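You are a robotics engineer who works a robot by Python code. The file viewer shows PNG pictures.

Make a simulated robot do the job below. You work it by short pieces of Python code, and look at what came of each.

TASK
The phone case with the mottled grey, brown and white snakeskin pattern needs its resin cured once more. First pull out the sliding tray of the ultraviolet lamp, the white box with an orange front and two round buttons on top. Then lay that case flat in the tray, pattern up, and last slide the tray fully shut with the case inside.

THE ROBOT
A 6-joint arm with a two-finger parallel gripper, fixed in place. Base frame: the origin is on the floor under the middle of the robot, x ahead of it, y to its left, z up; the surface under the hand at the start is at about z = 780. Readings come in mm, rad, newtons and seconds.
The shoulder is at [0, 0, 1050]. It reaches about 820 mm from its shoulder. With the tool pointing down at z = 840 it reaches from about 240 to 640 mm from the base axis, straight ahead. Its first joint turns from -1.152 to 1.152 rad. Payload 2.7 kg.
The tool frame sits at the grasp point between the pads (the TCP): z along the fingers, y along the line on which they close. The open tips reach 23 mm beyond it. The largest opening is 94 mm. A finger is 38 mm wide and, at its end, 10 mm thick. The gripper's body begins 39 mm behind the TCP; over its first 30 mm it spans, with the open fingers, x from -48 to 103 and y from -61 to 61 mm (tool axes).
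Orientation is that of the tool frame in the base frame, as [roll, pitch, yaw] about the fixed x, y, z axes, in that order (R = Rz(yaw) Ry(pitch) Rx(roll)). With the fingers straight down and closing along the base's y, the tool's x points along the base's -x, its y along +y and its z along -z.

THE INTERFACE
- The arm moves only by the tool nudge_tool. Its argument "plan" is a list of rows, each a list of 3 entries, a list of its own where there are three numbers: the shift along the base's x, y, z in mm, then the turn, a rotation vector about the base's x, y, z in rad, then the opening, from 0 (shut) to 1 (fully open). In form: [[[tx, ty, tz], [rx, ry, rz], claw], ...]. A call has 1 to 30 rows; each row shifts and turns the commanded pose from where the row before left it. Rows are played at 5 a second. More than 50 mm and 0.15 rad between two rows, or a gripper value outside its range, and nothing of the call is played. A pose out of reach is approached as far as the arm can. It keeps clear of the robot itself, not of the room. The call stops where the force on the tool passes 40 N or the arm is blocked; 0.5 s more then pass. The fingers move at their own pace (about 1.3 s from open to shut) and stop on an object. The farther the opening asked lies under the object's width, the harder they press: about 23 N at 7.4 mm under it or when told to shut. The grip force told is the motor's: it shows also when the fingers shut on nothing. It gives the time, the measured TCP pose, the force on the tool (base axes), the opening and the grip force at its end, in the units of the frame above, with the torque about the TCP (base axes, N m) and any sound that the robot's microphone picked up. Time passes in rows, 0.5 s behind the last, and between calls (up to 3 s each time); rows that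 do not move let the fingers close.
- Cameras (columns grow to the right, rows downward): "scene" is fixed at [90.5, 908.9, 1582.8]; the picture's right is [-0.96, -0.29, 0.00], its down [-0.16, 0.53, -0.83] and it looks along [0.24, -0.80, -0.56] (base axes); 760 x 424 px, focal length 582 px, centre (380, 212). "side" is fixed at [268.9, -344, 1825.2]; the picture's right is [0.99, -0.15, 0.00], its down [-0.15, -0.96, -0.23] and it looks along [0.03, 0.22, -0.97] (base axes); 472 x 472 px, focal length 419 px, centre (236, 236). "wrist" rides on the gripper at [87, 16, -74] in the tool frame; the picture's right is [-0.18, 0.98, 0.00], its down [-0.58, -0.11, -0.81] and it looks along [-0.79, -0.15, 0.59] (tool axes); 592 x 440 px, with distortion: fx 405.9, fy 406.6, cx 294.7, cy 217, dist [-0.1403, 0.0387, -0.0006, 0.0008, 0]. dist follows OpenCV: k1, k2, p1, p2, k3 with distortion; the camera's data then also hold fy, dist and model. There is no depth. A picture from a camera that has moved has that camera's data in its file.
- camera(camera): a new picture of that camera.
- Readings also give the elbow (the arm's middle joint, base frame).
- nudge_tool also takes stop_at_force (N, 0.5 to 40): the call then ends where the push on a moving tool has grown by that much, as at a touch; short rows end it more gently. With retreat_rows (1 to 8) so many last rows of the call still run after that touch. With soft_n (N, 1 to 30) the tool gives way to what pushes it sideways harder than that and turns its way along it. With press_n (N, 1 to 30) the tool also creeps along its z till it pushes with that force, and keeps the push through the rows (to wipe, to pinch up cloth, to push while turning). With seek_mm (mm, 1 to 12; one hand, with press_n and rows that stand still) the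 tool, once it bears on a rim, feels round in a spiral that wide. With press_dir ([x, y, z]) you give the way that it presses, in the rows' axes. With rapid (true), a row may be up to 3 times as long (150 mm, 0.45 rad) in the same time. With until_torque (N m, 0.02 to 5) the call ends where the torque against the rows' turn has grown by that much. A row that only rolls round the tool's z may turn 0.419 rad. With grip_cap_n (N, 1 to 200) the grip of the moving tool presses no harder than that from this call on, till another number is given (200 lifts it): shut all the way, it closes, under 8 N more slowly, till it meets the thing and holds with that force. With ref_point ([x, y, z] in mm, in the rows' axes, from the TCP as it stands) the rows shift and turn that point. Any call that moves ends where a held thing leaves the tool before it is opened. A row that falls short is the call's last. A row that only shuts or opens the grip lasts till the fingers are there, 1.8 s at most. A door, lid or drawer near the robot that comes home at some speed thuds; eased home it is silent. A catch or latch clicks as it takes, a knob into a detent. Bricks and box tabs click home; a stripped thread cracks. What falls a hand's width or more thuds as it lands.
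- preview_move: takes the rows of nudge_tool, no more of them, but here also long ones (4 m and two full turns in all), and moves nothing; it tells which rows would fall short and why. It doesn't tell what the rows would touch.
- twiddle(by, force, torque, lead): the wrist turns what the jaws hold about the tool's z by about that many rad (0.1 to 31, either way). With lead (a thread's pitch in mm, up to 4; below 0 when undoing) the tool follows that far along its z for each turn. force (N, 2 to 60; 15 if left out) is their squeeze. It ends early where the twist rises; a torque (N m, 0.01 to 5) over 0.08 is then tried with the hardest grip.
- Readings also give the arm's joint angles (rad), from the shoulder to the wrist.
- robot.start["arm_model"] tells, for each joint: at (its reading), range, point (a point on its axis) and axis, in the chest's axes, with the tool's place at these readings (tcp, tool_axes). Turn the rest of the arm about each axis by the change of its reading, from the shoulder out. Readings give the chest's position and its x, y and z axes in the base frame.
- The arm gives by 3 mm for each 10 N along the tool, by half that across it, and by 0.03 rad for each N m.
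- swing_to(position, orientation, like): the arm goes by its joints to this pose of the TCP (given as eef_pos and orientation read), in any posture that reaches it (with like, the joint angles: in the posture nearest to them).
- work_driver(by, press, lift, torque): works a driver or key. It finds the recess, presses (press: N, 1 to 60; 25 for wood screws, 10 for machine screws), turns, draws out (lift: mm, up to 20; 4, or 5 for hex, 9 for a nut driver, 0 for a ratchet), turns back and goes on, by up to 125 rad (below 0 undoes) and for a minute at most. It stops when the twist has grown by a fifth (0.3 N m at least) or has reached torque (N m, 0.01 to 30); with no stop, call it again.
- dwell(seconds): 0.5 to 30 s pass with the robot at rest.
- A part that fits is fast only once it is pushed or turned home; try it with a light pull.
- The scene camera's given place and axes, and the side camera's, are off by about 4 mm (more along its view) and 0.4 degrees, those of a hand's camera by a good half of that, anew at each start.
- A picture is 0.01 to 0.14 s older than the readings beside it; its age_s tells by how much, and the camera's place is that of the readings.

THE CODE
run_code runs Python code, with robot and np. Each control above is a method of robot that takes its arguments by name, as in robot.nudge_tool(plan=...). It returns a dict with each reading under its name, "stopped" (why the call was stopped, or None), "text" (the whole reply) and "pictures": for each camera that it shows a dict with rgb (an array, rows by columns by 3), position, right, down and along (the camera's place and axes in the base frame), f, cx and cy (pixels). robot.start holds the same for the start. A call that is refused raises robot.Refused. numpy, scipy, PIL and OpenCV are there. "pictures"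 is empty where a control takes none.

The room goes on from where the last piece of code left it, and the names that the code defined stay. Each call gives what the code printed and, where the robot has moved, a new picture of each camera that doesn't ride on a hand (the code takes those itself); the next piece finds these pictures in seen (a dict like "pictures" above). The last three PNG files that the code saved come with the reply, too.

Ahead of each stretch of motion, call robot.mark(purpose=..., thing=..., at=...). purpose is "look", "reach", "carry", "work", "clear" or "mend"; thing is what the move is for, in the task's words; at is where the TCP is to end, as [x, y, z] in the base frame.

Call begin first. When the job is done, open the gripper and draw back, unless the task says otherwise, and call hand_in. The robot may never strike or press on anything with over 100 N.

Request:
begin()

```text
The code runs in /workdir/runs/start0.
t: 0.0
eef_pos: [338.4, 114.0, 1041.9]
orientation: [3.141, 0.0, 3.141]
ft_force: [-0.6, -0.4, 0.4]
moment: [0.01, 0.01, 0.02]
width: 94.2
gripper_force: 0.0
joint angles: [-0.464, 0.127, 0.0, 2.016, 0.0, 0.998, 0.464]
elbow: [63.4, 31.4, 1363.9]
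chest position: [-0.5, 0.7, 1049.7]
chest axes: [[1.0, 0.0, 0.0], [0.0, 1.0, 0.0], [0.0, 0.0, 1.0]]
at 0 s; pictures: scene, side
```

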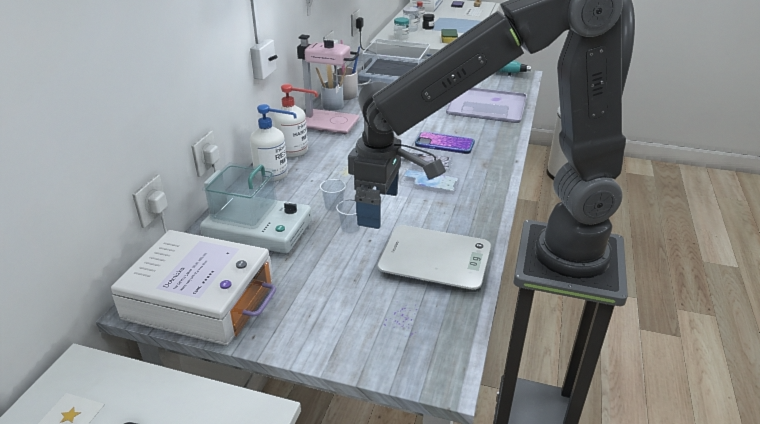

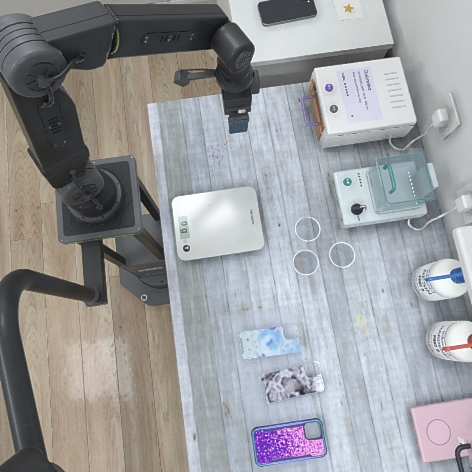

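```python
from PIL import Image
import cv2
print(robot.start.keys())
for k,v in robot.start['pictures'].items():
    print(k,{a:b for a,b in v.items() if a!='rgb'})
print(robot.start['arm_model'])
P0=robot.start['pictures']
def crop(p,box,s,name):
    im=Image.fromarray(p['rgb']).crop(box)
    im=im.resize((im.width*s,im.height*s),Image.BICUBIC); im.save(name)
crop(P0['side'],(280,40,440,170),7,'a.png')
crop(P0['scene'],(100,210,300,360),6,'b.png')
crop(P0['side'],(220,310,350,472),7,'c.png')
```

```text
dict_keys(['stopped', 'text', 't', 'eef_pos', 'orientation', 'ft_force', 'moment', 'width', 'gripper_force', 'joint angles', 'elbow', 'chest position', 'chest axes', 'pictures', 'arm_model'])
scene {'position': array([  90.5,  908.9, 1582.8]), 'right': array([-0.9581, -0.2865,  0.    ]), 'down': array([-0.1597,  0.534 , -0.8303]), 'along': array([ 0.2379, -0.7954, -0.5574]), 'f': 582.5, 'cx': 380.0, 'cy': 212.0, 'age_s': 0.119}
wrist {'position': array([ 251.5,  131.4, 1115.1]), 'right': array([1.833e-01, 9.830e-01, 3.000e-04]), 'down': array([ 0.5824, -0.109 ,  0.8055]), 'along': array([ 0.792 , -0.1475, -0.5925]), 'f': 405.9, 'cx': 294.7, 'cy': 217.0, 'fy': 406.6, 'dist': array([-0.1403,  0.0387, -0.0006,  0.0008,  0.    ]), 'model': 'radial', 'age_s': 0.123}
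side {'position': array([ 268.9, -344. , 1825.2]), 'right': array([ 0.9887, -0.1497,  0.    ]), 'down': array([-0.1458, -0.9632, -0.2258]), 'along': array([ 0.0338,  0.2232, -0.9742]), 'f': 419.3, 'cx': 236.0, 'cy': 236.0, 'age_s': 0.105}
{'at': [-0.46373, 0.12706, 0.0, 2.01568, 0.0, 0.99885, 0.46373], 'range': [[-1.11701, 1.11701], [-1.46608, 2.05949], [0.0, 0.0], [0.03491, 2.56563], [-2.86234, 2.86234], [-2.00713, 2.00713], [-3.00197, 3.00197]], 'point': [[0.0, 0.0, -117.0], [0.0, 0.0, 0.0], [10.9, 5.4, 95.2], [61.3, 30.6, 313.8], [152.0, 76.0, 282.2], [337.4, 114.4, 164.4], [337.4, 114.4, 99.4]], 'axis': [[0.0, 0.0, -1.0], [-0.4473, 0.8944, 0.0], [0.0, 0.0, 0.0], [-0.4473, 0.8944, 0.0], [0.7521, 0.3761, -0.5412], [-0.4473, 0.8944, 0.0], [0.0001, 0.0, -1.0]], 'slides': [False, False, False, False, False, False, False], 'tcp': [337.4, 114.4, -7.6], 'tool_axes': [[-1.0, -0.0001, -0.0001], [-0.0001, 1.0, 0.0], [0.0001, 0.0, -1.0]]}
at 0 s; pictures: a.png, b.png, c.png
```

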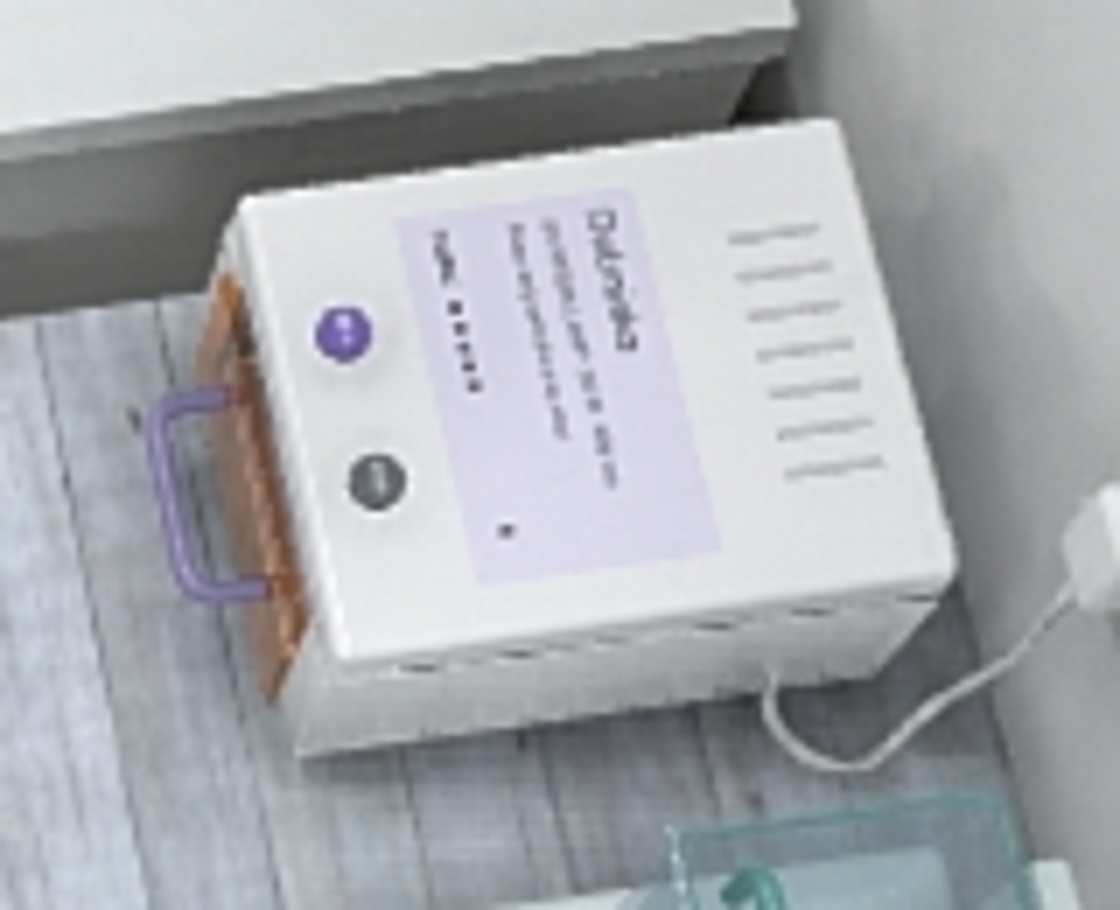

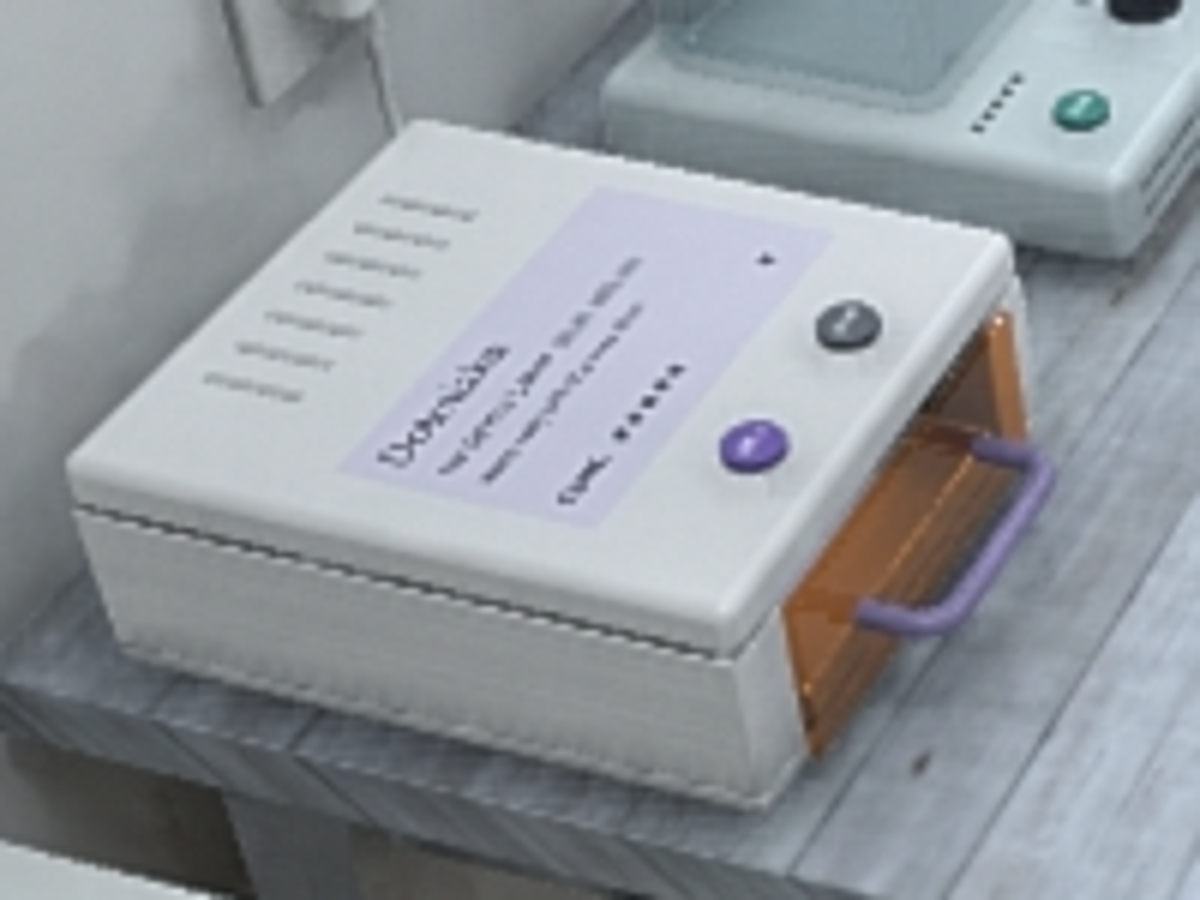

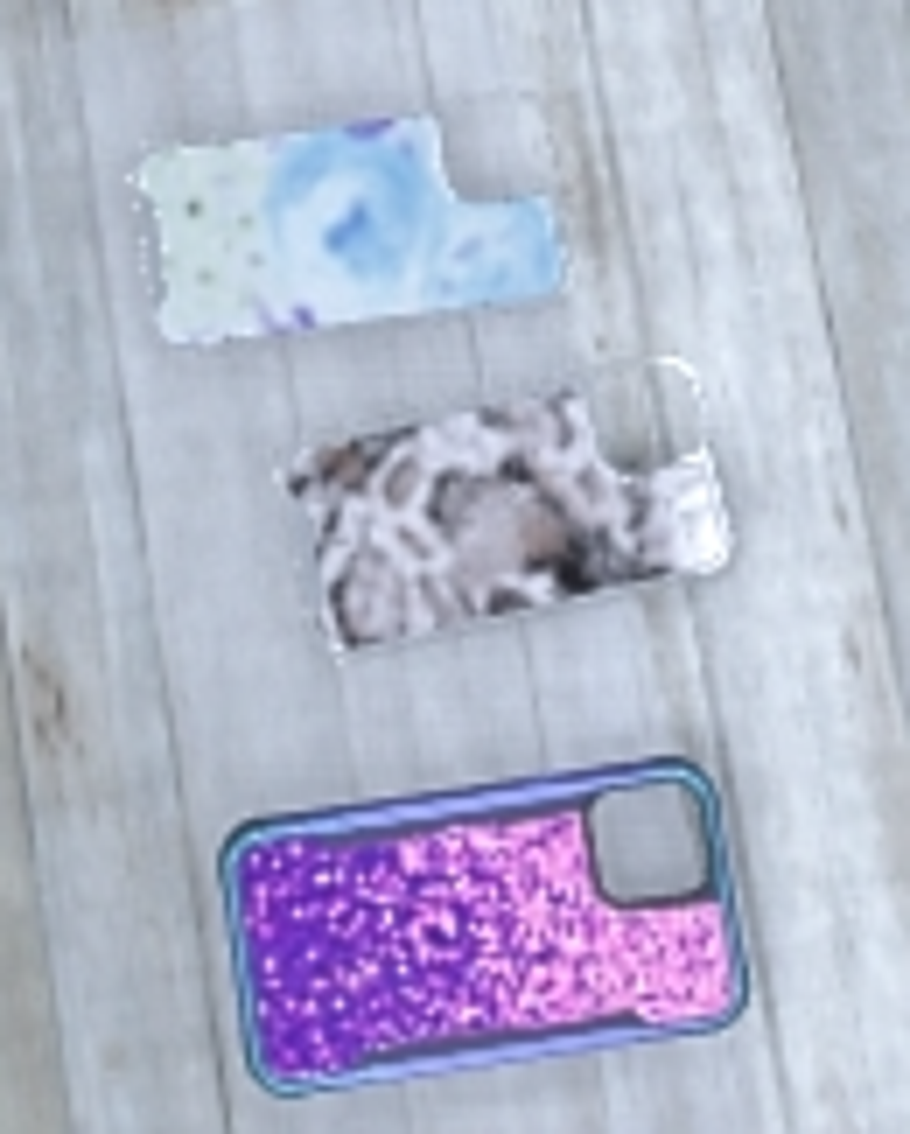

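```python
def ray(p,u,v):
    if 'dist' in p:
        K=np.array([[p['f'],0,p['cx']],[0,p['fy'],p['cy']],[0,0,1]])
        x,y=cv2.undistortPoints(np.array([[[u,v]]],float),K,np.array(p['dist']))[0,0]
    else:
        x=(u-p['cx'])/p['f'];y=(v-p['cy'])/p['f']
    d=np.array(p['along'])+x*np.array(p['right'])+y*np.array(p['down'])
    return np.array(p['position']),d/np.linalg.norm(d)
def onz(p,u,v,z):
    o,d=ray(p,u,v);return o+d*(z-o[2])/d[2]
def tri(obs):
    A=np.zeros((3,3));b=np.zeros(3);rs=[]
    for p,u,v in obs:
        o,d=ray(p,u,v);M=np.eye(3)-np.outer(d,d);A+=M;b+=M@o;rs.append((o,M))
    X=np.linalg.solve(A,b)
    return X,[np.linalg.norm(M@(X-o)) for o,M in rs]
def proj(p,X):
    X=np.atleast_2d(np.array(X,float))-p['position']
    c=np.stack([X@p['right'],X@p['down'],X@p['along']],1)
    if 'dist' in p:
        K=np.array([[p['f'],0,p['cx']],[0,p['fy'],p['cy']],[0,0,1]])
        return cv2.projectPoints(c,np.zeros(3),np.zeros(3),K,np.array(p['dist']))[0][:,0]
    return np.stack([p['cx']+p['f']*c[:,0]/c[:,2],p['cy']+p['f']*c[:,1]/c[:,2]],1)
np.set_printoptions(precision=3,suppress=True)
S=lambda u,v:(P0['side'],280+u/7,40+v/7)
C=lambda u,v:(P0['scene'],100+u/6,210+v/6)
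for n,a,b in [('purple',(344,333),(755,442)),('grey',(378,481),(849,322)),('hL',(160,410),(940,622)),('hR',(197,592),(1045,462)),('hLroot',(235,396),(865,613)),('hRroot',(272,586),(978,447)),
  ('topFL',(245,203),(722,612)),('topFR',(340,652),(1005,238)),('topBL',(835,122),(70,462)),('topBR',(952,570),(415,122)),('labelFL',(396,218),(592,528)),('labelFR',(478,584),(835,233)),('labelBL',(634,188),(338,469)),('labelBR',(721,549),(601,185)),('knot',(135,420),(921,763))]:
    print(n,*tri([S(*a),C(*b)]))
for u,v in [(283,462),(690,350),(735,565),(340,657)]:
    print(onz(P0['side'],220+u/7,310+v/7,790))
Image.fromarray(P0['wrist']['rgb']).resize((1184,880),Image.BICUBIC).save('a.png')
crop(P0['scene'],(330,110,500,240),6,'b.png')
```

```text
purple [590.569 215.401 883.204] [np.float64(0.33922098032824055), np.float64(0.3392209803281152)]
grey [590.489 155.715 883.705] [np.float64(0.20668877533206764), np.float64(0.20668877533218663)]
hL [532.112 223.626 832.681] [np.float64(0.5548992361860209), np.float64(0.5548992361862396)]
hR [532.108 147.887 833.397] [np.float64(0.04900015901324997), np.float64(0.04900015901315779)]
hLroot [559.281 225.044 831.284] [np.float64(2.732176038272852), np.float64(2.7321760382730007)]
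hRroot [558.634 146.032 832.32 ] [np.float64(1.690334514667068), np.float64(1.690334514666988)]
topFL [567.94  277.442 875.776] [np.float64(0.3880830353348274), np.float64(0.3880830353347138)]
topFR [565.849  95.579 878.295] [np.float64(0.2933140300001093), np.float64(0.29331402999995937)]
topBL [789.071 277.465 877.151] [np.float64(0.8231678299403971), np.float64(0.8231678299406961)]
topBR [787.776  94.899 878.342] [np.float64(1.8522754042233796), np.float64(1.852275404223266)]
labelFL [619.817 260.487 879.911] [np.float64(0.4372310894585444), np.float64(0.4372310894586573)]
labelFR [618.381 112.614 881.229] [np.float64(0.5155096885654938), np.float64(0.5155096885655579)]
labelBL [707.675 259.333 880.035] [np.float64(0.03804375358099471), np.float64(0.038043753581247446)]
labelBR [705.443 112.487 882.256] [np.float64(0.38376318754893524), np.float64(0.38376318754883376)]
knot [532.955 244.275 792.037] [np.float64(0.05584526486168328), np.float64(0.055845264861849916)]
[ 311.035 -449.655  790.   ]
[ 453.255 -434.622  790.   ]
[ 454.756 -504.519  790.   ]
[ 319.693 -513.219  790.   ]
at 0 s; pictures: a.png, b.png
```

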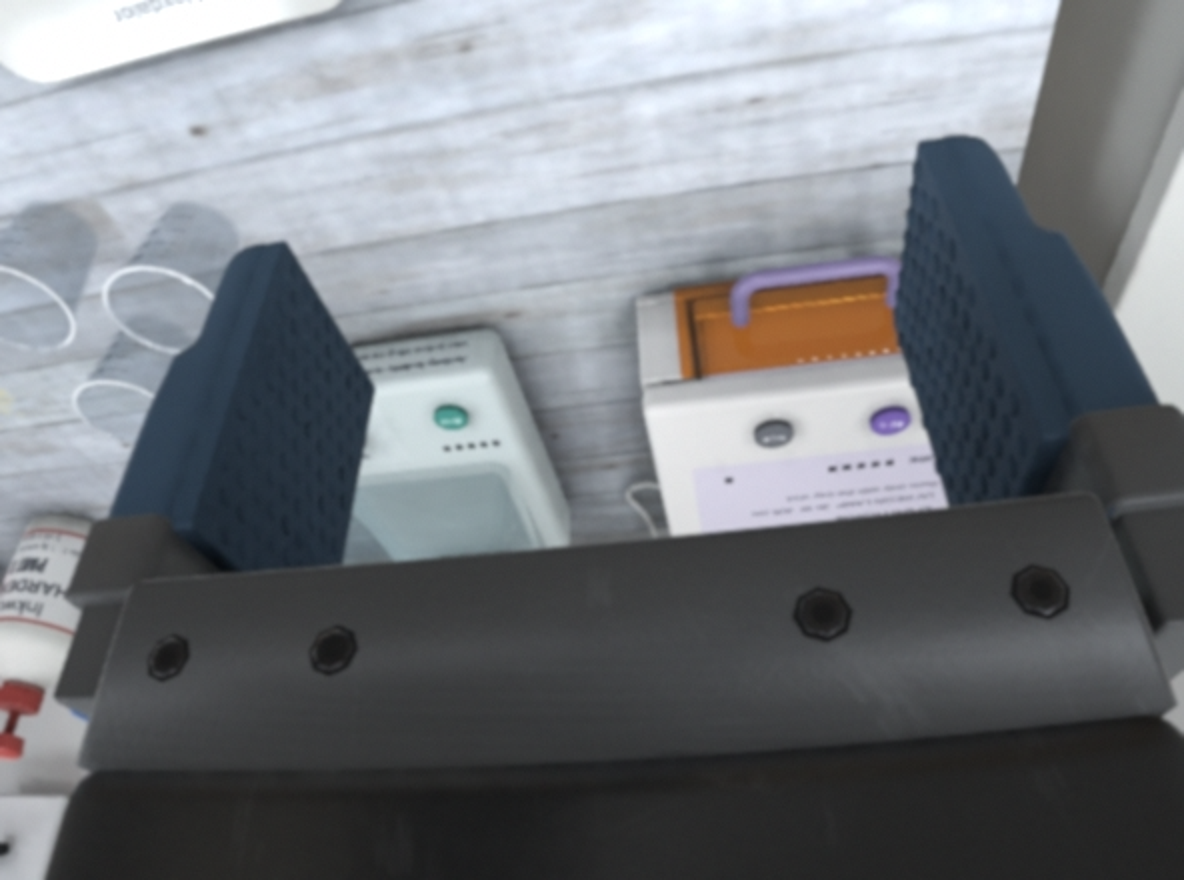

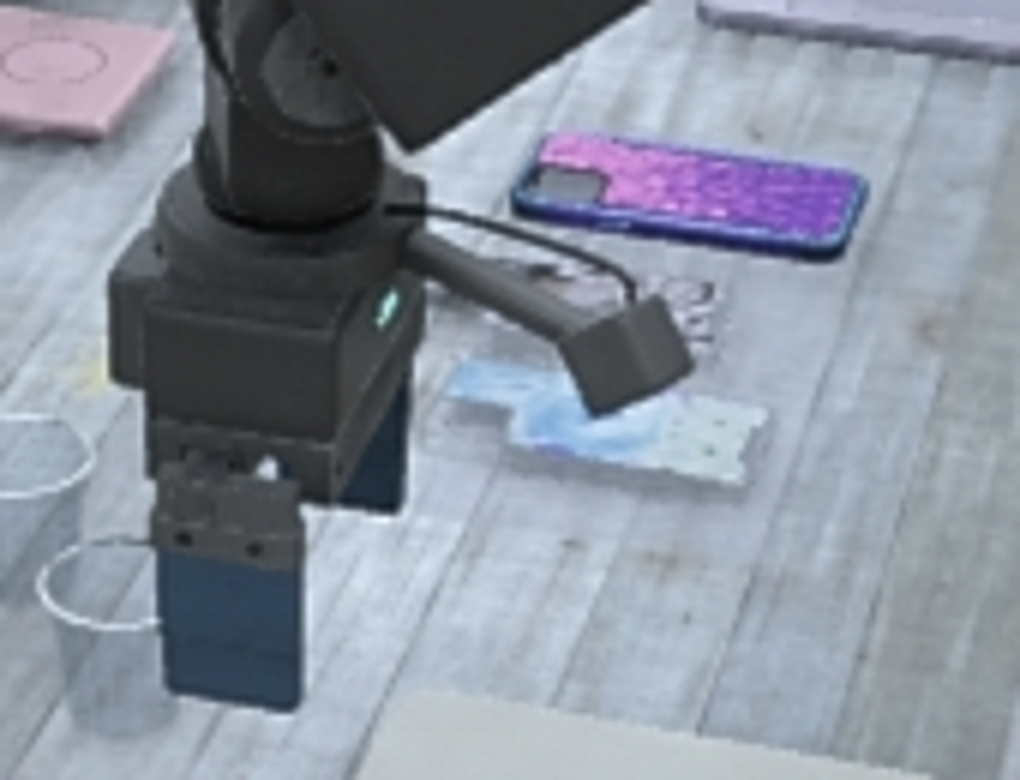

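```python
W=lambda u,v:(P0['wrist'],u/2-0.5,v/2-0.5)
for n,a,b,w in [('purple',(344,333),(755,442),(890,421)),('grey',(378,481),(849,322),(774,434)),('dot',(506,531),(766,260),(729,480)),('labelFR',(478,584),(835,233),(694,468)),('hR',(197,592),(1045,462),(743,288))]:
    print(n,*tri([S(*a),C(*b),W(*w)]), tri([S(*a),W(*w)])[0], tri([C(*b),W(*w)])[0])
crop(P0['wrist'],(300,110,480,240),6,'a.png')
crop(P0['scene'],(215,250,295,350),10,'b.png')
crop(P0['side'],(290,65,350,155),12,'c.png')
print(proj(P0['scene'],[[338.4+19,114+47,1041.9-23],[338.4-19,114+47,1041.9-23],[338.4+19,114+57,1041.9-23],[338.4-19,114+57,1041.9-23],[338.4-19,114-47,1041.9-23]])*6-np.array([330,110])*6)
```

```text
purple [589.587 217.225 879.882] [np.float64(1.6965904974098167), np.float64(4.057782681318081), np.float64(5.278753442090671)] [594.191 221.928 871.106] [587.501 217.72  880.878]
grey [589.533 158.462 880.196] [np.float64(2.167121012698574), np.float64(4.6387236837952655), np.float64(6.05206513499494)] [594.872 162.812 870.411] [585.955 160.209 882.646]
dot [632.417 134.284 876.948] [np.float64(1.6059179767928895), np.float64(5.031842937483227), np.float64(6.024857437533788)] [637.126 137.92  868.113] [629.31  136.095 879.189]
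labelFR [617.773 115.704 877.002] [np.float64(2.064219541060133), np.float64(5.456467559588316), np.float64(6.7432415481125965)] [623.276 119.582 866.935] [613.619 118.178 880.008]
hR [531.094 150.509 832.025] [np.float64(2.343293606882638), np.float64(2.864405648262195), np.float64(4.4272157318976975)] [535.423 153.944 822.956] [527.47  153.046 835.882]
[[151.089 706.153]
 [281.736 729.046]
 [139.482 726.274]
 [271.107 749.548]
 [373.693 551.674]]
at 0 s; pictures: a.png, b.png, c.png
```

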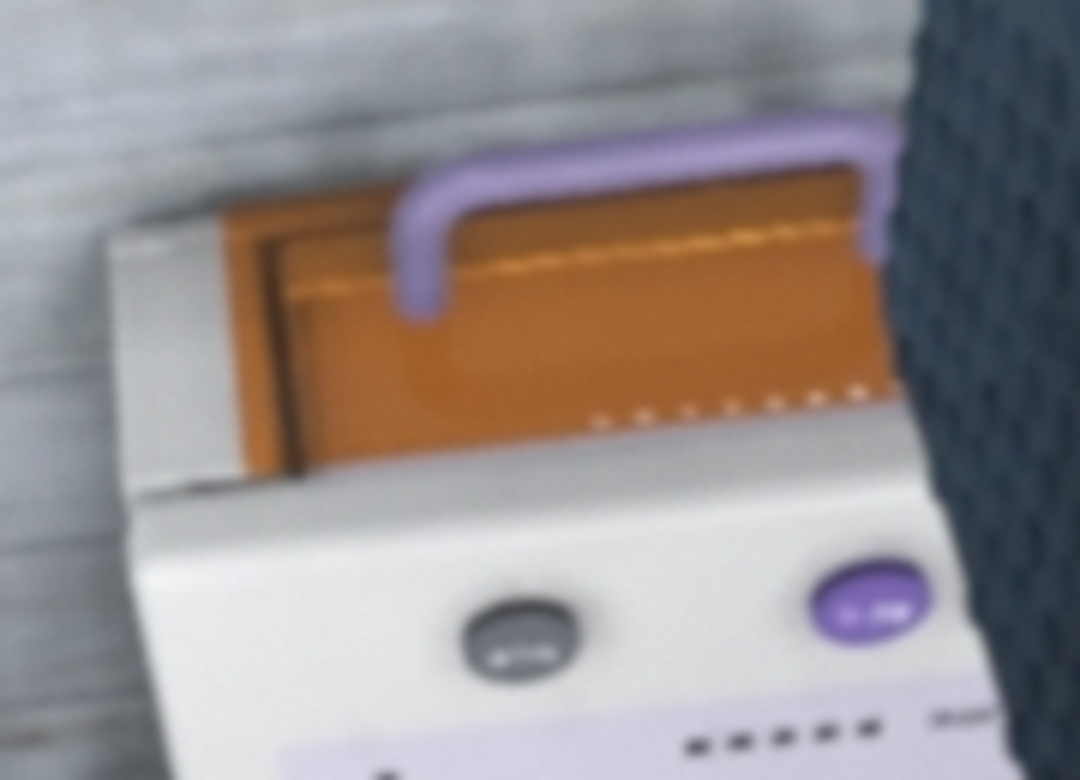

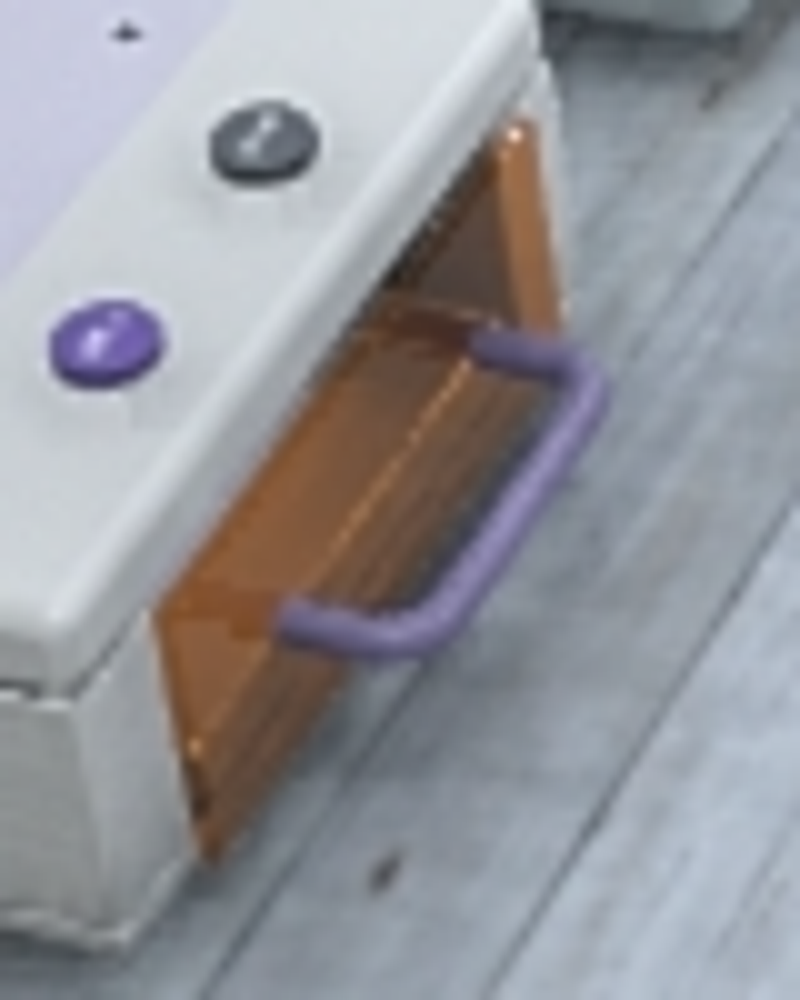

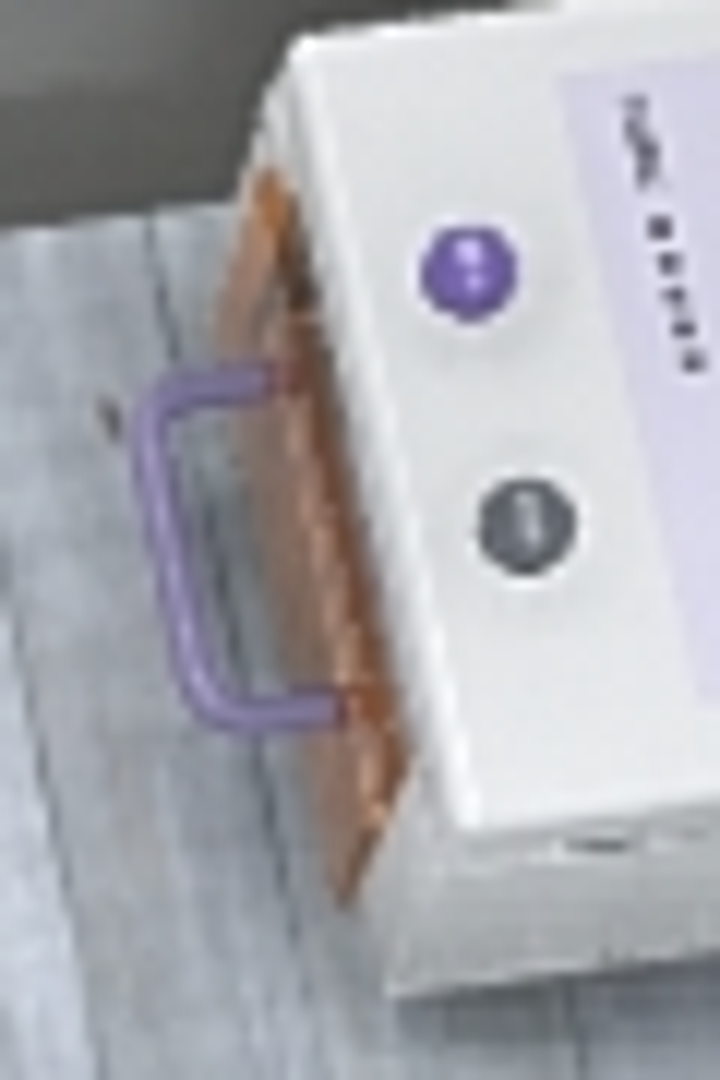

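```python
from scipy.spatial.transform import Rotation as Rot
from scipy.optimize import least_squares
# average a few stills to cut noise
def still(cam,n=4):
    ps=[robot.camera(camera=cam) for _ in range(n)]
    p=dict(ps[-1]['pictures'][cam]); p['rgb']=np.mean([q['pictures'][cam]['rgb'] for q in ps],0).astype(np.uint8)
    return p,ps[-1]
A0={}
for c in ['scene','side','wrist']:
    A0[c],rr=still(c,3)
print(rr['text'])
crop(A0['side'],(205,60,275,150),12,'a.png')
crop(A0['scene'],(340,160,420,240),12,'b.png')
crop(A0['side'],(160,170,380,300),5,'c.png')
F=np.array([[338.4+19,114+47,1041.9-23],[338.4-19,114+47,1041.9-23],[338.4+19,114+57,1041.9-23],[338.4-19,114+57,1041.9-23],[338.4-19,114-47,1041.9-23],[338.4-19,114-57,1041.9-23],[338.4+19,114-57,1041.9-23]])
print((proj(P0['side'],F)-[205,60])*12)
print((proj(P0['scene'],F)-[340,160])*12)
print(proj(P0['wrist'],F)*2)
```

```text
taken
[[438.448 340.694]
 [228.48  369.144]
 [429.947 291.426]
 [220.485 319.735]
 [305.61  845.853]
 [314.032 897.909]
 [529.427 867.934]]
[[182.177 812.305]
 [443.473 858.092]
 [158.963 852.549]
 [422.214 899.097]
 [627.385 503.348]
 [645.404 468.593]
 [402.858 429.732]]
[[872.362 322.647]
 [894.355 131.094]
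 [930.722 315.912]
 [967.473 122.296]
 [257.227 231.575]
 [200.994 242.573]
 [307.229 393.418]]
at 0 s; pictures: a.png, b.png, c.png
```

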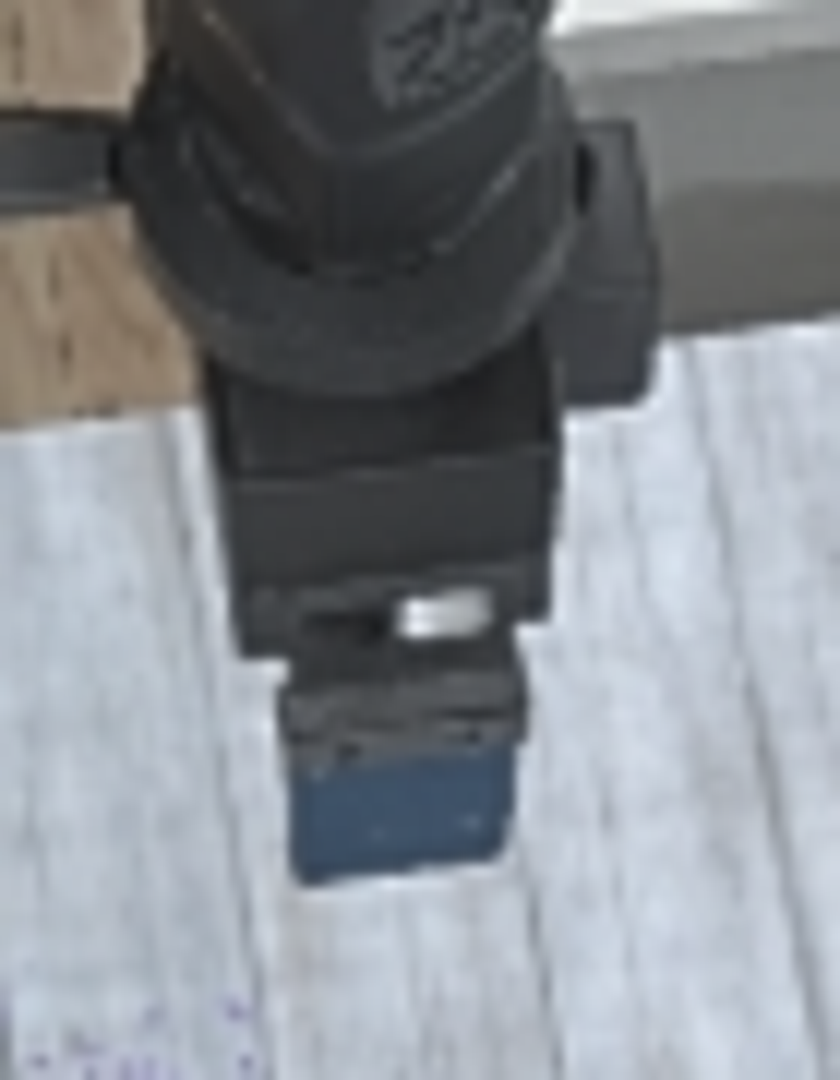

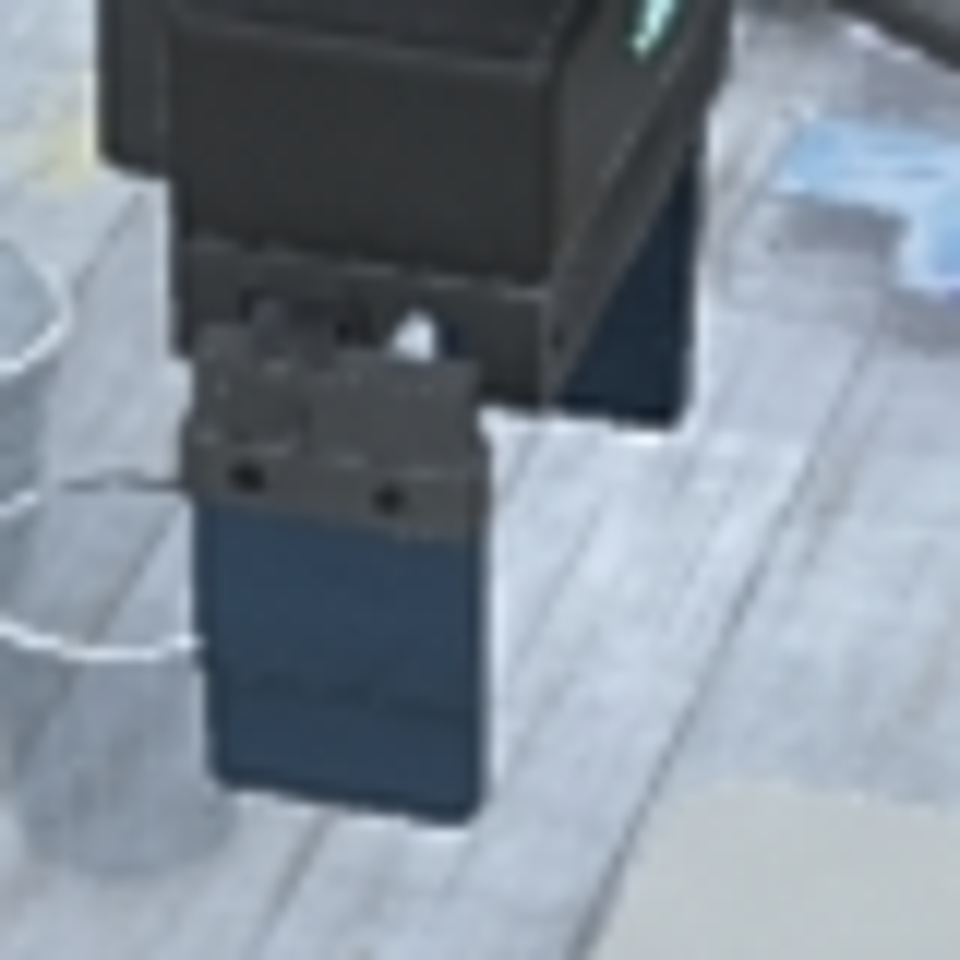

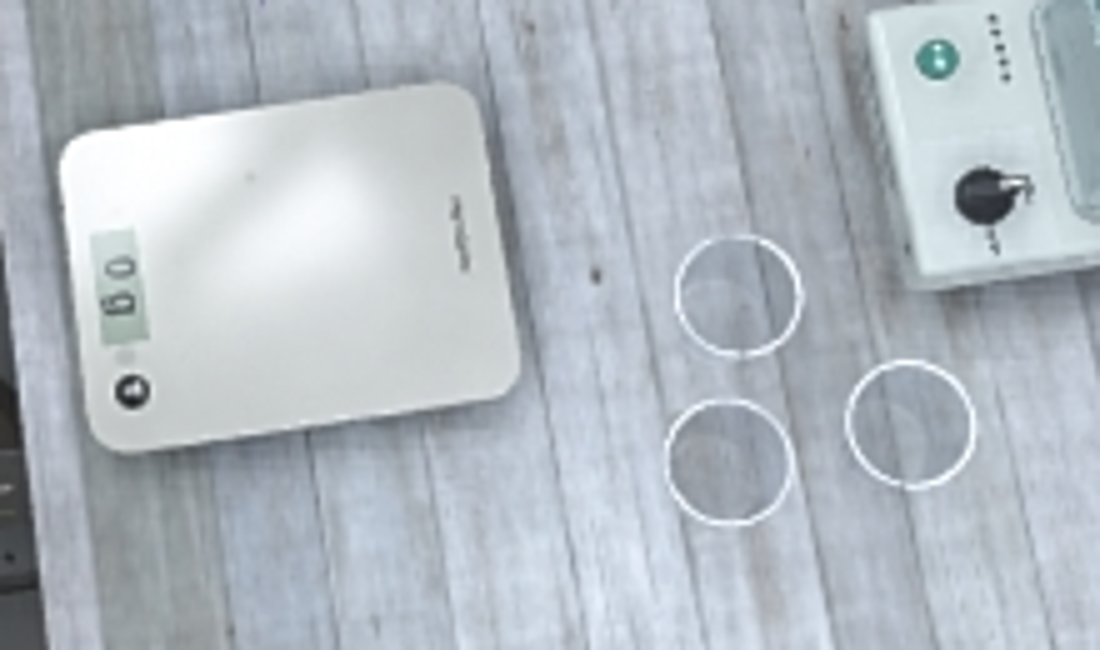

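```python
def corr(p,x):
    q=dict(p);B=np.stack([p['right'],p['down'],p['along']],1)
    q['position']=p['position']+B@x[:3]
    B2=B@Rot.from_rotvec(x[3:]).as_matrix()
    q['right'],q['down'],q['along']=B2.T
    return q
SIG={'scene':np.array([4,4,7,.007,.007,.007]),'side':np.array([4,4,7,.007,.007,.007]),'wrist':np.array([2.4,2.4,3.5,.004,.004,.004])}
CAMS=['scene','side','wrist']
OBS=[] # name, cam, pic, u,v, sigma
KNOWN={}
def add(n,cam,p,u,v,s=0.7): OBS.append((n,cam,p,u,v,s))
W=lambda u,v:(P0['wrist'],u/2,v/2)
for n,a,b,w in [('purple',(344,333),(755,442),(890,421)),('grey',(378,481),(849,322),(774,434)),('dot',(506,531),(766,260),(729,480)),('labelFR',(478,584),(835,233),(694,468)),
   ('labelFL',(396,218),(592,528),None),('labelBL',(634,188),(338,469),None),('labelBR',(721,549),(601,185),None),('knot1',(135,420),(921,763),None)]:
    add(n,'side',*S(*a));add(n,'scene',*C(*b))
    if w: add(n,'wrist',*W(*w))
add('knot2','side',P0['side'],160+596/5,170+275/5);add('knot2','wrist',*W(198,131))
add('knot3','side',P0['side'],160+529/5,170+28/5);add('knot3','wrist',*W(465,47))
add('green','side',P0['side'],160+938/5,170+59/5);add('green','wrist',*W(451,418));add('green','scene',*C(1081,106))
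add('sbtn','side',P0['side'],160+132/5,170+391/5);add('sbtn','scene',P0['scene'],479.5,245.5,1)
def known(n,X,cam,p,u,v,s): KNOWN[n]=np.array(X,float);add(n,cam,p,u,v,s)
known('f1',F[2],'scene',P0['scene'],340+212/12,160+785/12,0.8)
known('f2',F[3],'scene',P0['scene'],340+474/12,160+829/12,0.8)
known('f3',F[4],'scene',P0['scene'],340+678/12,160+432/12,0.8)
known('f4',F[5],'side',P0['side'],205+295/12,60+889/12,0.8)
known('f5',F[6],'side',P0['side'],205+508/12,60+858/12,0.8)
known('f6',F[1],'wrist',P0['wrist'],918/2,141/2,3)
known('f7',F[4],'wrist',P0['wrist'],285/2,241/2,3)
TABLE=['knot1','knot2','knot3'];ZT=[780,4]
def ba():
    names=sorted({o[0] for o in OBS if o[0] not in KNOWN})
    X0=[tri([(o[2],o[3],o[4]) for o in OBS if o[0]==n])[0] for n in names]
    def un(x):
        return {c:x[6*i:6*i+6]*SIG[c] for i,c in enumerate(CAMS)},{**KNOWN,**{n:x[18+3*i:21+3*i] for i,n in enumerate(names)}}
    def res(x):
        cc,pt=un(x);r=list(x[:18])
        for n,c,p,u,v,s in OBS: r+=list((proj(corr(p,cc[c]),pt[n])[0]-[u,v])/s)
        zs=np.array([pt[n][2] for n in TABLE]);r+=list((zs-zs.mean())/0.5);r.append((zs.mean()-ZT[0])/ZT[1])
        return np.array(r)
    s=least_squares(res,np.r_[np.zeros(18),np.ravel(X0)])
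    cc,pt=un(s.x);print('cost',s.cost,len(s.fun));print(s.x[:18].reshape(3,6))
    for n in names: print(n,pt[n])
    return cc,pt
CC,PT=ba()
cp=lambda c,p:corr(p,CC[c])
sd,sc,wr=cp('side',P0['side']),cp('scene',P0['scene']),cp('wrist',P0['wrist'])
s2=lambda u,v:(sd,290+u/12,65+v/12);c2=lambda u,v:(sc,215+u/10,250+v/10);w2=lambda u,v:(wr,300+u/6,110+v/6)
print('rootR',tri([s2(345,708),c2(472,346),w2(423,305)]))
print('rootL',tri([s2(278,380),c2(280,620),w2(885,245)]))
print('cornerR',tri([s2(203,722),c2(612,366),w2(413,188)]))
print('cornerL',tri([s2(140,395),c2(428,648),w2(885,132)]))
print('frontTL',tri([s2(262,172),c2(160,612)]))
print('frontTR',tri([s2(408,768),c2(532,122),w2(247,478)]))
print('frontBR',tri([s2(342,908),w2(222,213)]))
```

```text
cost 5.458072320953297 94
[[-0.67   0.315  0.402 -1.275 -0.641 -0.544]
 [ 0.395 -0.081 -0.038 -0.373  0.305 -0.   ]
 [-1.492 -0.381 -0.528 -0.764 -0.144  0.51 ]]
dot [641.761 135.288 866.417]
green [606.399 -21.607 826.711]
grey [598.162 160.159 869.294]
knot1 [539.555 249.066 778.938]
knot2 [423.547 -95.782 779.063]
knot3 [411.726  43.082 779.025]
labelBL [716.241 264.336 866.284]
labelBR [715.039 116.481 867.145]
labelFL [627.501 265.328 866.715]
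labelFR [626.847 116.516 866.023]
purple [598.089 219.87  869.273]
sbtn [ 180.585 -124.106  798.4  ]
rootR (array([567.114, 150.131, 816.701]), [np.float64(0.6968551656543647), np.float64(0.7063050577048312), np.float64(0.14700437934854363)])
rootL (array([566.831, 230.379, 816.93 ]), [np.float64(1.58111524314789), np.float64(1.0971837914844251), np.float64(0.8513834163671019)])
cornerR (array([535.837, 149.98 , 819.483]), [np.float64(0.3063735597748152), np.float64(0.22198553998351658), np.float64(0.4074578370262042)])
cornerL (array([536.505, 228.956, 818.753]), [np.float64(1.5008400484544118), np.float64(1.216981023874089), np.float64(1.767455188080784)])
frontTL (array([566.206, 262.93 , 848.98 ]), [np.float64(1.0352786786514092), np.float64(1.0352786786514776)])
frontTR (array([567.227, 117.561, 849.724]), [np.float64(1.4813712235276968), np.float64(2.359314605806829), np.float64(1.3902228908724008)])
frontBR (array([566.227, 116.585, 788.121]), [np.float64(0.12219563498128236), np.float64(0.12219563498136819)])
at 0 s; pictures: none, as the robot has not moved
```

```python
LAST=dict(robot.start)
def pose(r=None):
    r=r or LAST
    return np.array(r['eef_pos'],float),Rot.from_euler('xyz',r['orientation'])
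RD=Rot.from_matrix(np.diag([-1.,1,-1]))
def Rz(a): return Rot.from_rotvec([0,0,a])
def Ry(a): return Rot.from_rotvec([0,a,0])
def chaikin(P,r):
    out=[P[0]]
    for i in range(1,len(P)-1):
        a,b,c=P[i-1],P[i],P[i+1]
        la,lc=np.linalg.norm(a-b),np.linalg.norm(c-b)
        p0=b+(a-b)/la*min(r,la*(.7 if i==1 else .5));p2=b+(c-b)/lc*min(r,lc*(.7 if i==len(P)-2 else .5))
        for t in np.linspace(0,1,12): out.append((1-t)**2*p0+2*t*(1-t)*b+t*t*p2)
    out.append(P[-1]);return np.array(out)
def path(way,R1,g0,g1,vmax=42,wmax=.135,rs=(0,1),gs=(0,1),r=60,nmin=2):
    p0,R0=pose();P=chaikin([p0]+[np.array(w,float) for w in way],r)
    L=np.r_[0,np.cumsum(np.linalg.norm(np.diff(P,axis=0),axis=1))]
    rv=(R1*R0.inv()).as_rotvec() if R1 is not None else np.zeros(3)
    for n in range(nmin,31):
        v=np.minimum(1,np.minimum(np.arange(n)+.7,n-np.arange(n)-.3)/min(3.5,n/2.))
        s=np.r_[0,np.cumsum(v)/v.sum()]
        Q=np.stack([np.interp(s*L[-1],L,P[:,k]) for k in range(3)],1)
        a=np.clip((s-rs[0])/(rs[1]-rs[0]),0,1);g=g0+(g1-g0)*np.clip((s-gs[0])/(gs[1]-gs[0]),0,1)
        d=np.diff(Q,axis=0);w=np.diff(a)[:,None]*rv
        if np.linalg.norm(d,axis=1).max()<=vmax and np.linalg.norm(w,axis=1).max()<=wmax:
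            return [[d[i].tolist(),w[i].tolist(),float(g[i+1])] for i in range(n)]
    raise Exception('too long')
def run(plan,**k):
    global LAST
    LAST=robot.nudge_tool(plan=plan,**k);print(LAST['text']);return LAST
def show(p,name,pts=None,s=2):
    im=cv2.resize(p['rgb'],None,fx=s,fy=s,interpolation=cv2.INTER_CUBIC)
    if pts is not None:
        for u,v in proj(p,pts): cv2.circle(im,(int(u*s),int(v*s)),3,(255,0,0),-1)
    Image.fromarray(im).save(name)
RH=Ry(-np.radians(15))*Rz(np.pi/2)*RD
zH=RH.as_matrix()[:,2];print(RH.as_matrix())
BAR=np.array([536.5,190,818])
pre=BAR-zH*65
pl=path([pre],RH,1,.26,rs=(0,.95),gs=(0,.8))
pv=robot.preview_move(plan=pl+[[(zH*55).tolist(),[0,0,0],.26],[[-200,0,0],[0,0,0],.26]]);print(len(pl),pv['text'])
```

```text
[[-0.    -0.966  0.259]
 [-1.     0.     0.   ]
 [-0.    -0.259 -0.966]]
16 every row is in reach
at 0 s; pictures: scene, side
```

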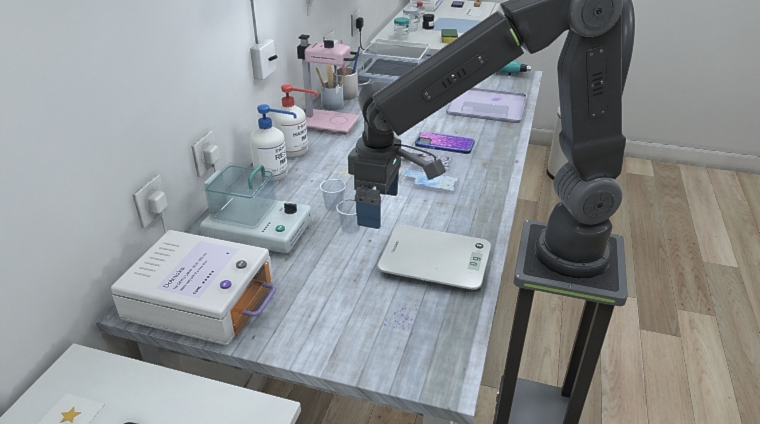

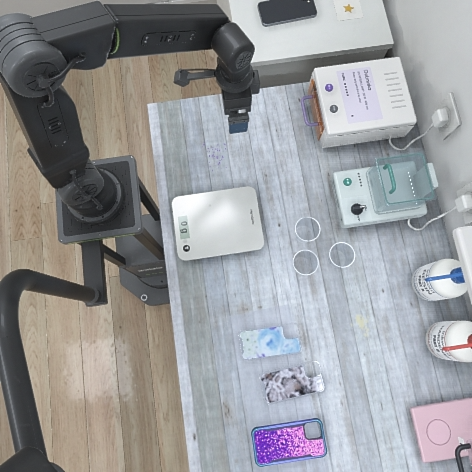

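```python
robot.mark(purpose='reach',thing='handle of the sliding tray of the ultraviolet lamp',at=(BAR-zH*10).tolist())
run(pl)
W1,_=still('wrist',3)
H=[[567,150,817],[536.5,150,818],[536.5,170,818],[536.5,190,818],[536.5,210,818],[536.5,230,818],[567,230,817],[566.5,263,849],[566.5,263,788],[566.5,117,788]]
show(cp('wrist',W1),'a.png',H)
```

```text
t: 3.6
eef_pos: [518.1, 190.1, 880.1]
orientation: [-2.885, 0.002, -1.57]
ft_force: [-0.1, -0.3, -0.3]
moment: [0.04, 0.03, 0.02]
width: 24.7
gripper_force: 0.1
joint angles: [-0.475, 0.827, 0.0, 1.525, -0.216, 0.567, -0.927]
elbow: [226.0, 115.4, 1246.2]
joints allow a turn about the tool's z of: [3.84, -2.094]
chest position: [-0.5, 0.7, 1049.7]
chest axes: [[1.0, 0.0, 0.0], [0.0, 1.0, 0.0], [0.0, 0.0, 1.0]]
at 4 s; pictures: scene, side, a.png
```

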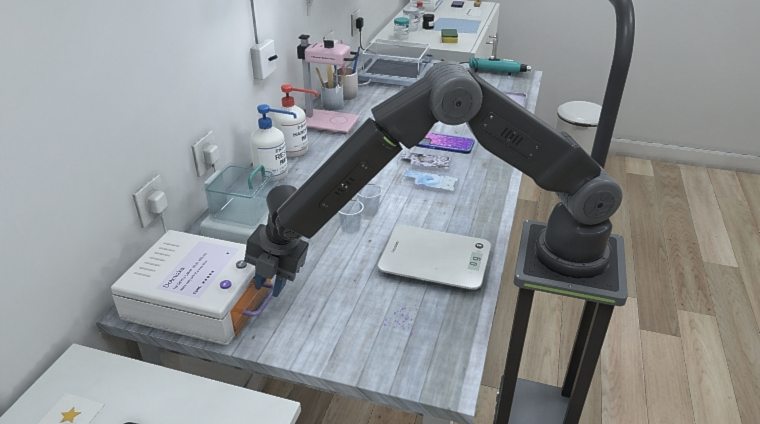

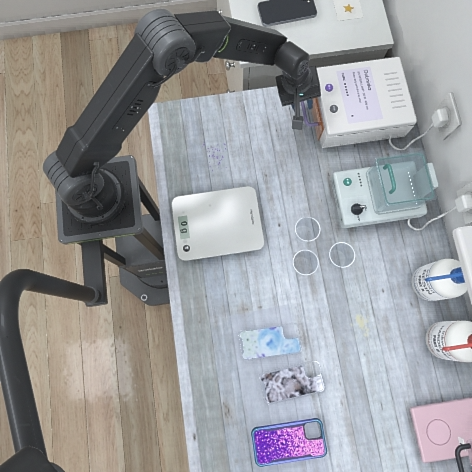

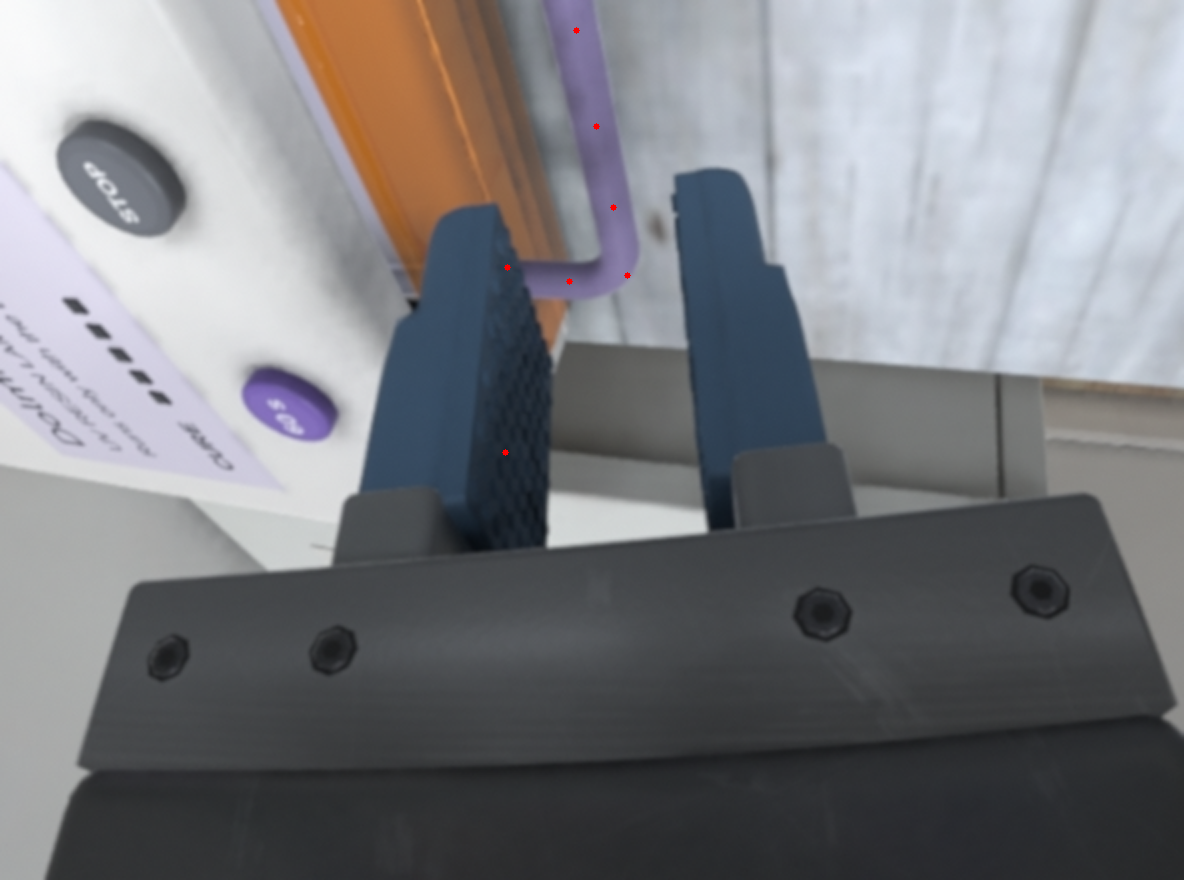

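```python
SC1,_=still('scene',3)
add('knot1','wrist',W1,657/2,228/2,1.5);add('grey','wrist',W1,113/2,184/2,3);add('purple','wrist',W1,285/2,409/2,3)
CC,PT=ba()
g=BAR-zH*9
run(path([g],RH,.26,.26,vmax=18))
```

```text
cost 6.047443833049325 100
[[-0.602  0.337  0.458 -1.257 -0.684 -0.387]
 [ 0.363  0.006  0.058 -0.245  0.361 -0.152]
 [-1.481 -0.478 -0.577 -1.183  0.137  0.739]]
dot [641.461 135.758 867.394]
green [606.24  -20.928 827.552]
grey [597.79  160.663 870.481]
knot1 [539.688 249.305 779.489]
knot2 [423.76  -94.988 779.573]
knot3 [411.937  43.668 779.548]
labelBL [715.788 264.706 867.418]
labelBR [714.634 116.961 868.198]
labelFL [627.196 265.674 867.693]
labelFR [626.575 117.002 866.955]
purple [597.717 220.262 870.43 ]
sbtn [ 180.957 -123.702  798.454]
t: 5.1
eef_pos: [534.4, 190.5, 827.0]
orientation: [-2.873, -0.005, -1.572]
ft_force: [-1.2, -0.2, 0.1]
moment: [-0.01, 0.0, 0.0]
width: 24.7
gripper_force: 0.1
joint angles: [-0.463, 0.974, 0.0, 1.445, -0.258, 0.496, -0.894]
elbow: [250.1, 125.7, 1208.8]
joints allow a turn about the tool's z of: [3.84, -2.094]
chest position: [-0.5, 0.7, 1049.7]
chest axes: [[1.0, 0.0, 0.0], [0.0, 1.0, 0.0], [0.0, 0.0, 1.0]]
at 5 s; pictures: scene, side
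```

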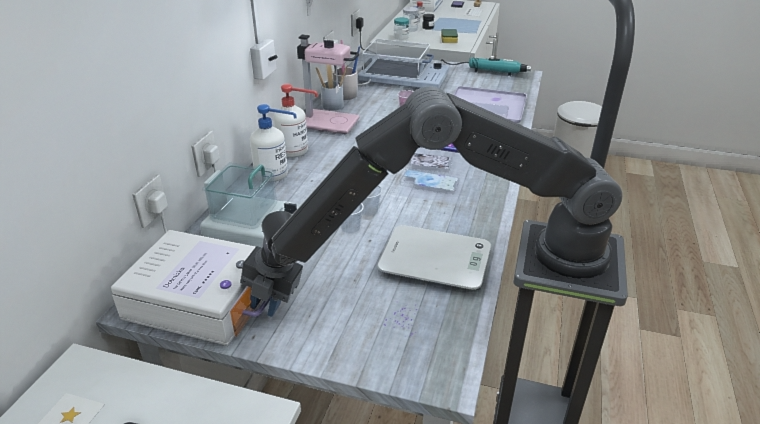

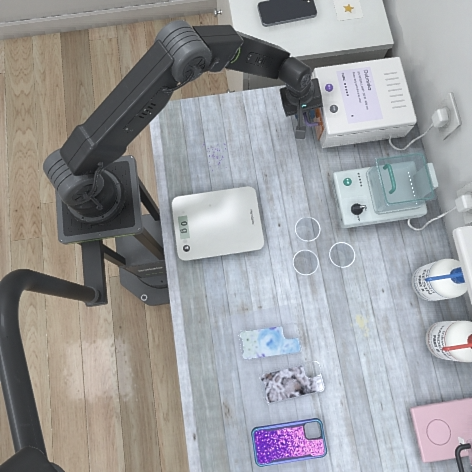

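```python
Z=[0,0,0]
run([[Z,Z,0]])
W2,_=still('wrist',2)
show(cp('wrist',W2),'a.png',H)
```

```text
t: 6.1
eef_pos: [534.2, 190.4, 827.0]
orientation: [-2.873, -0.008, -1.56]
ft_force: [-0.9, -0.4, 1.5]
mean force: [-0.15, -0.16, 0.09]
moment: [-0.16, 0.02, 0.39]
width: 8.3
gripper_force: 22.9
joint angles: [-0.463, 0.974, 0.0, 1.447, -0.26, 0.496, -0.904]
elbow: [250.1, 125.7, 1208.8]
joints allow a turn about the tool's z of: [3.84, -2.094]
chest position: [-0.5, 0.7, 1049.7]
chest axes: [[1.0, 0.0, 0.0], [0.0, 1.0, 0.0], [0.0, 0.0, 1.0]]
at 6 s; pictures: scene, side, a.png
```

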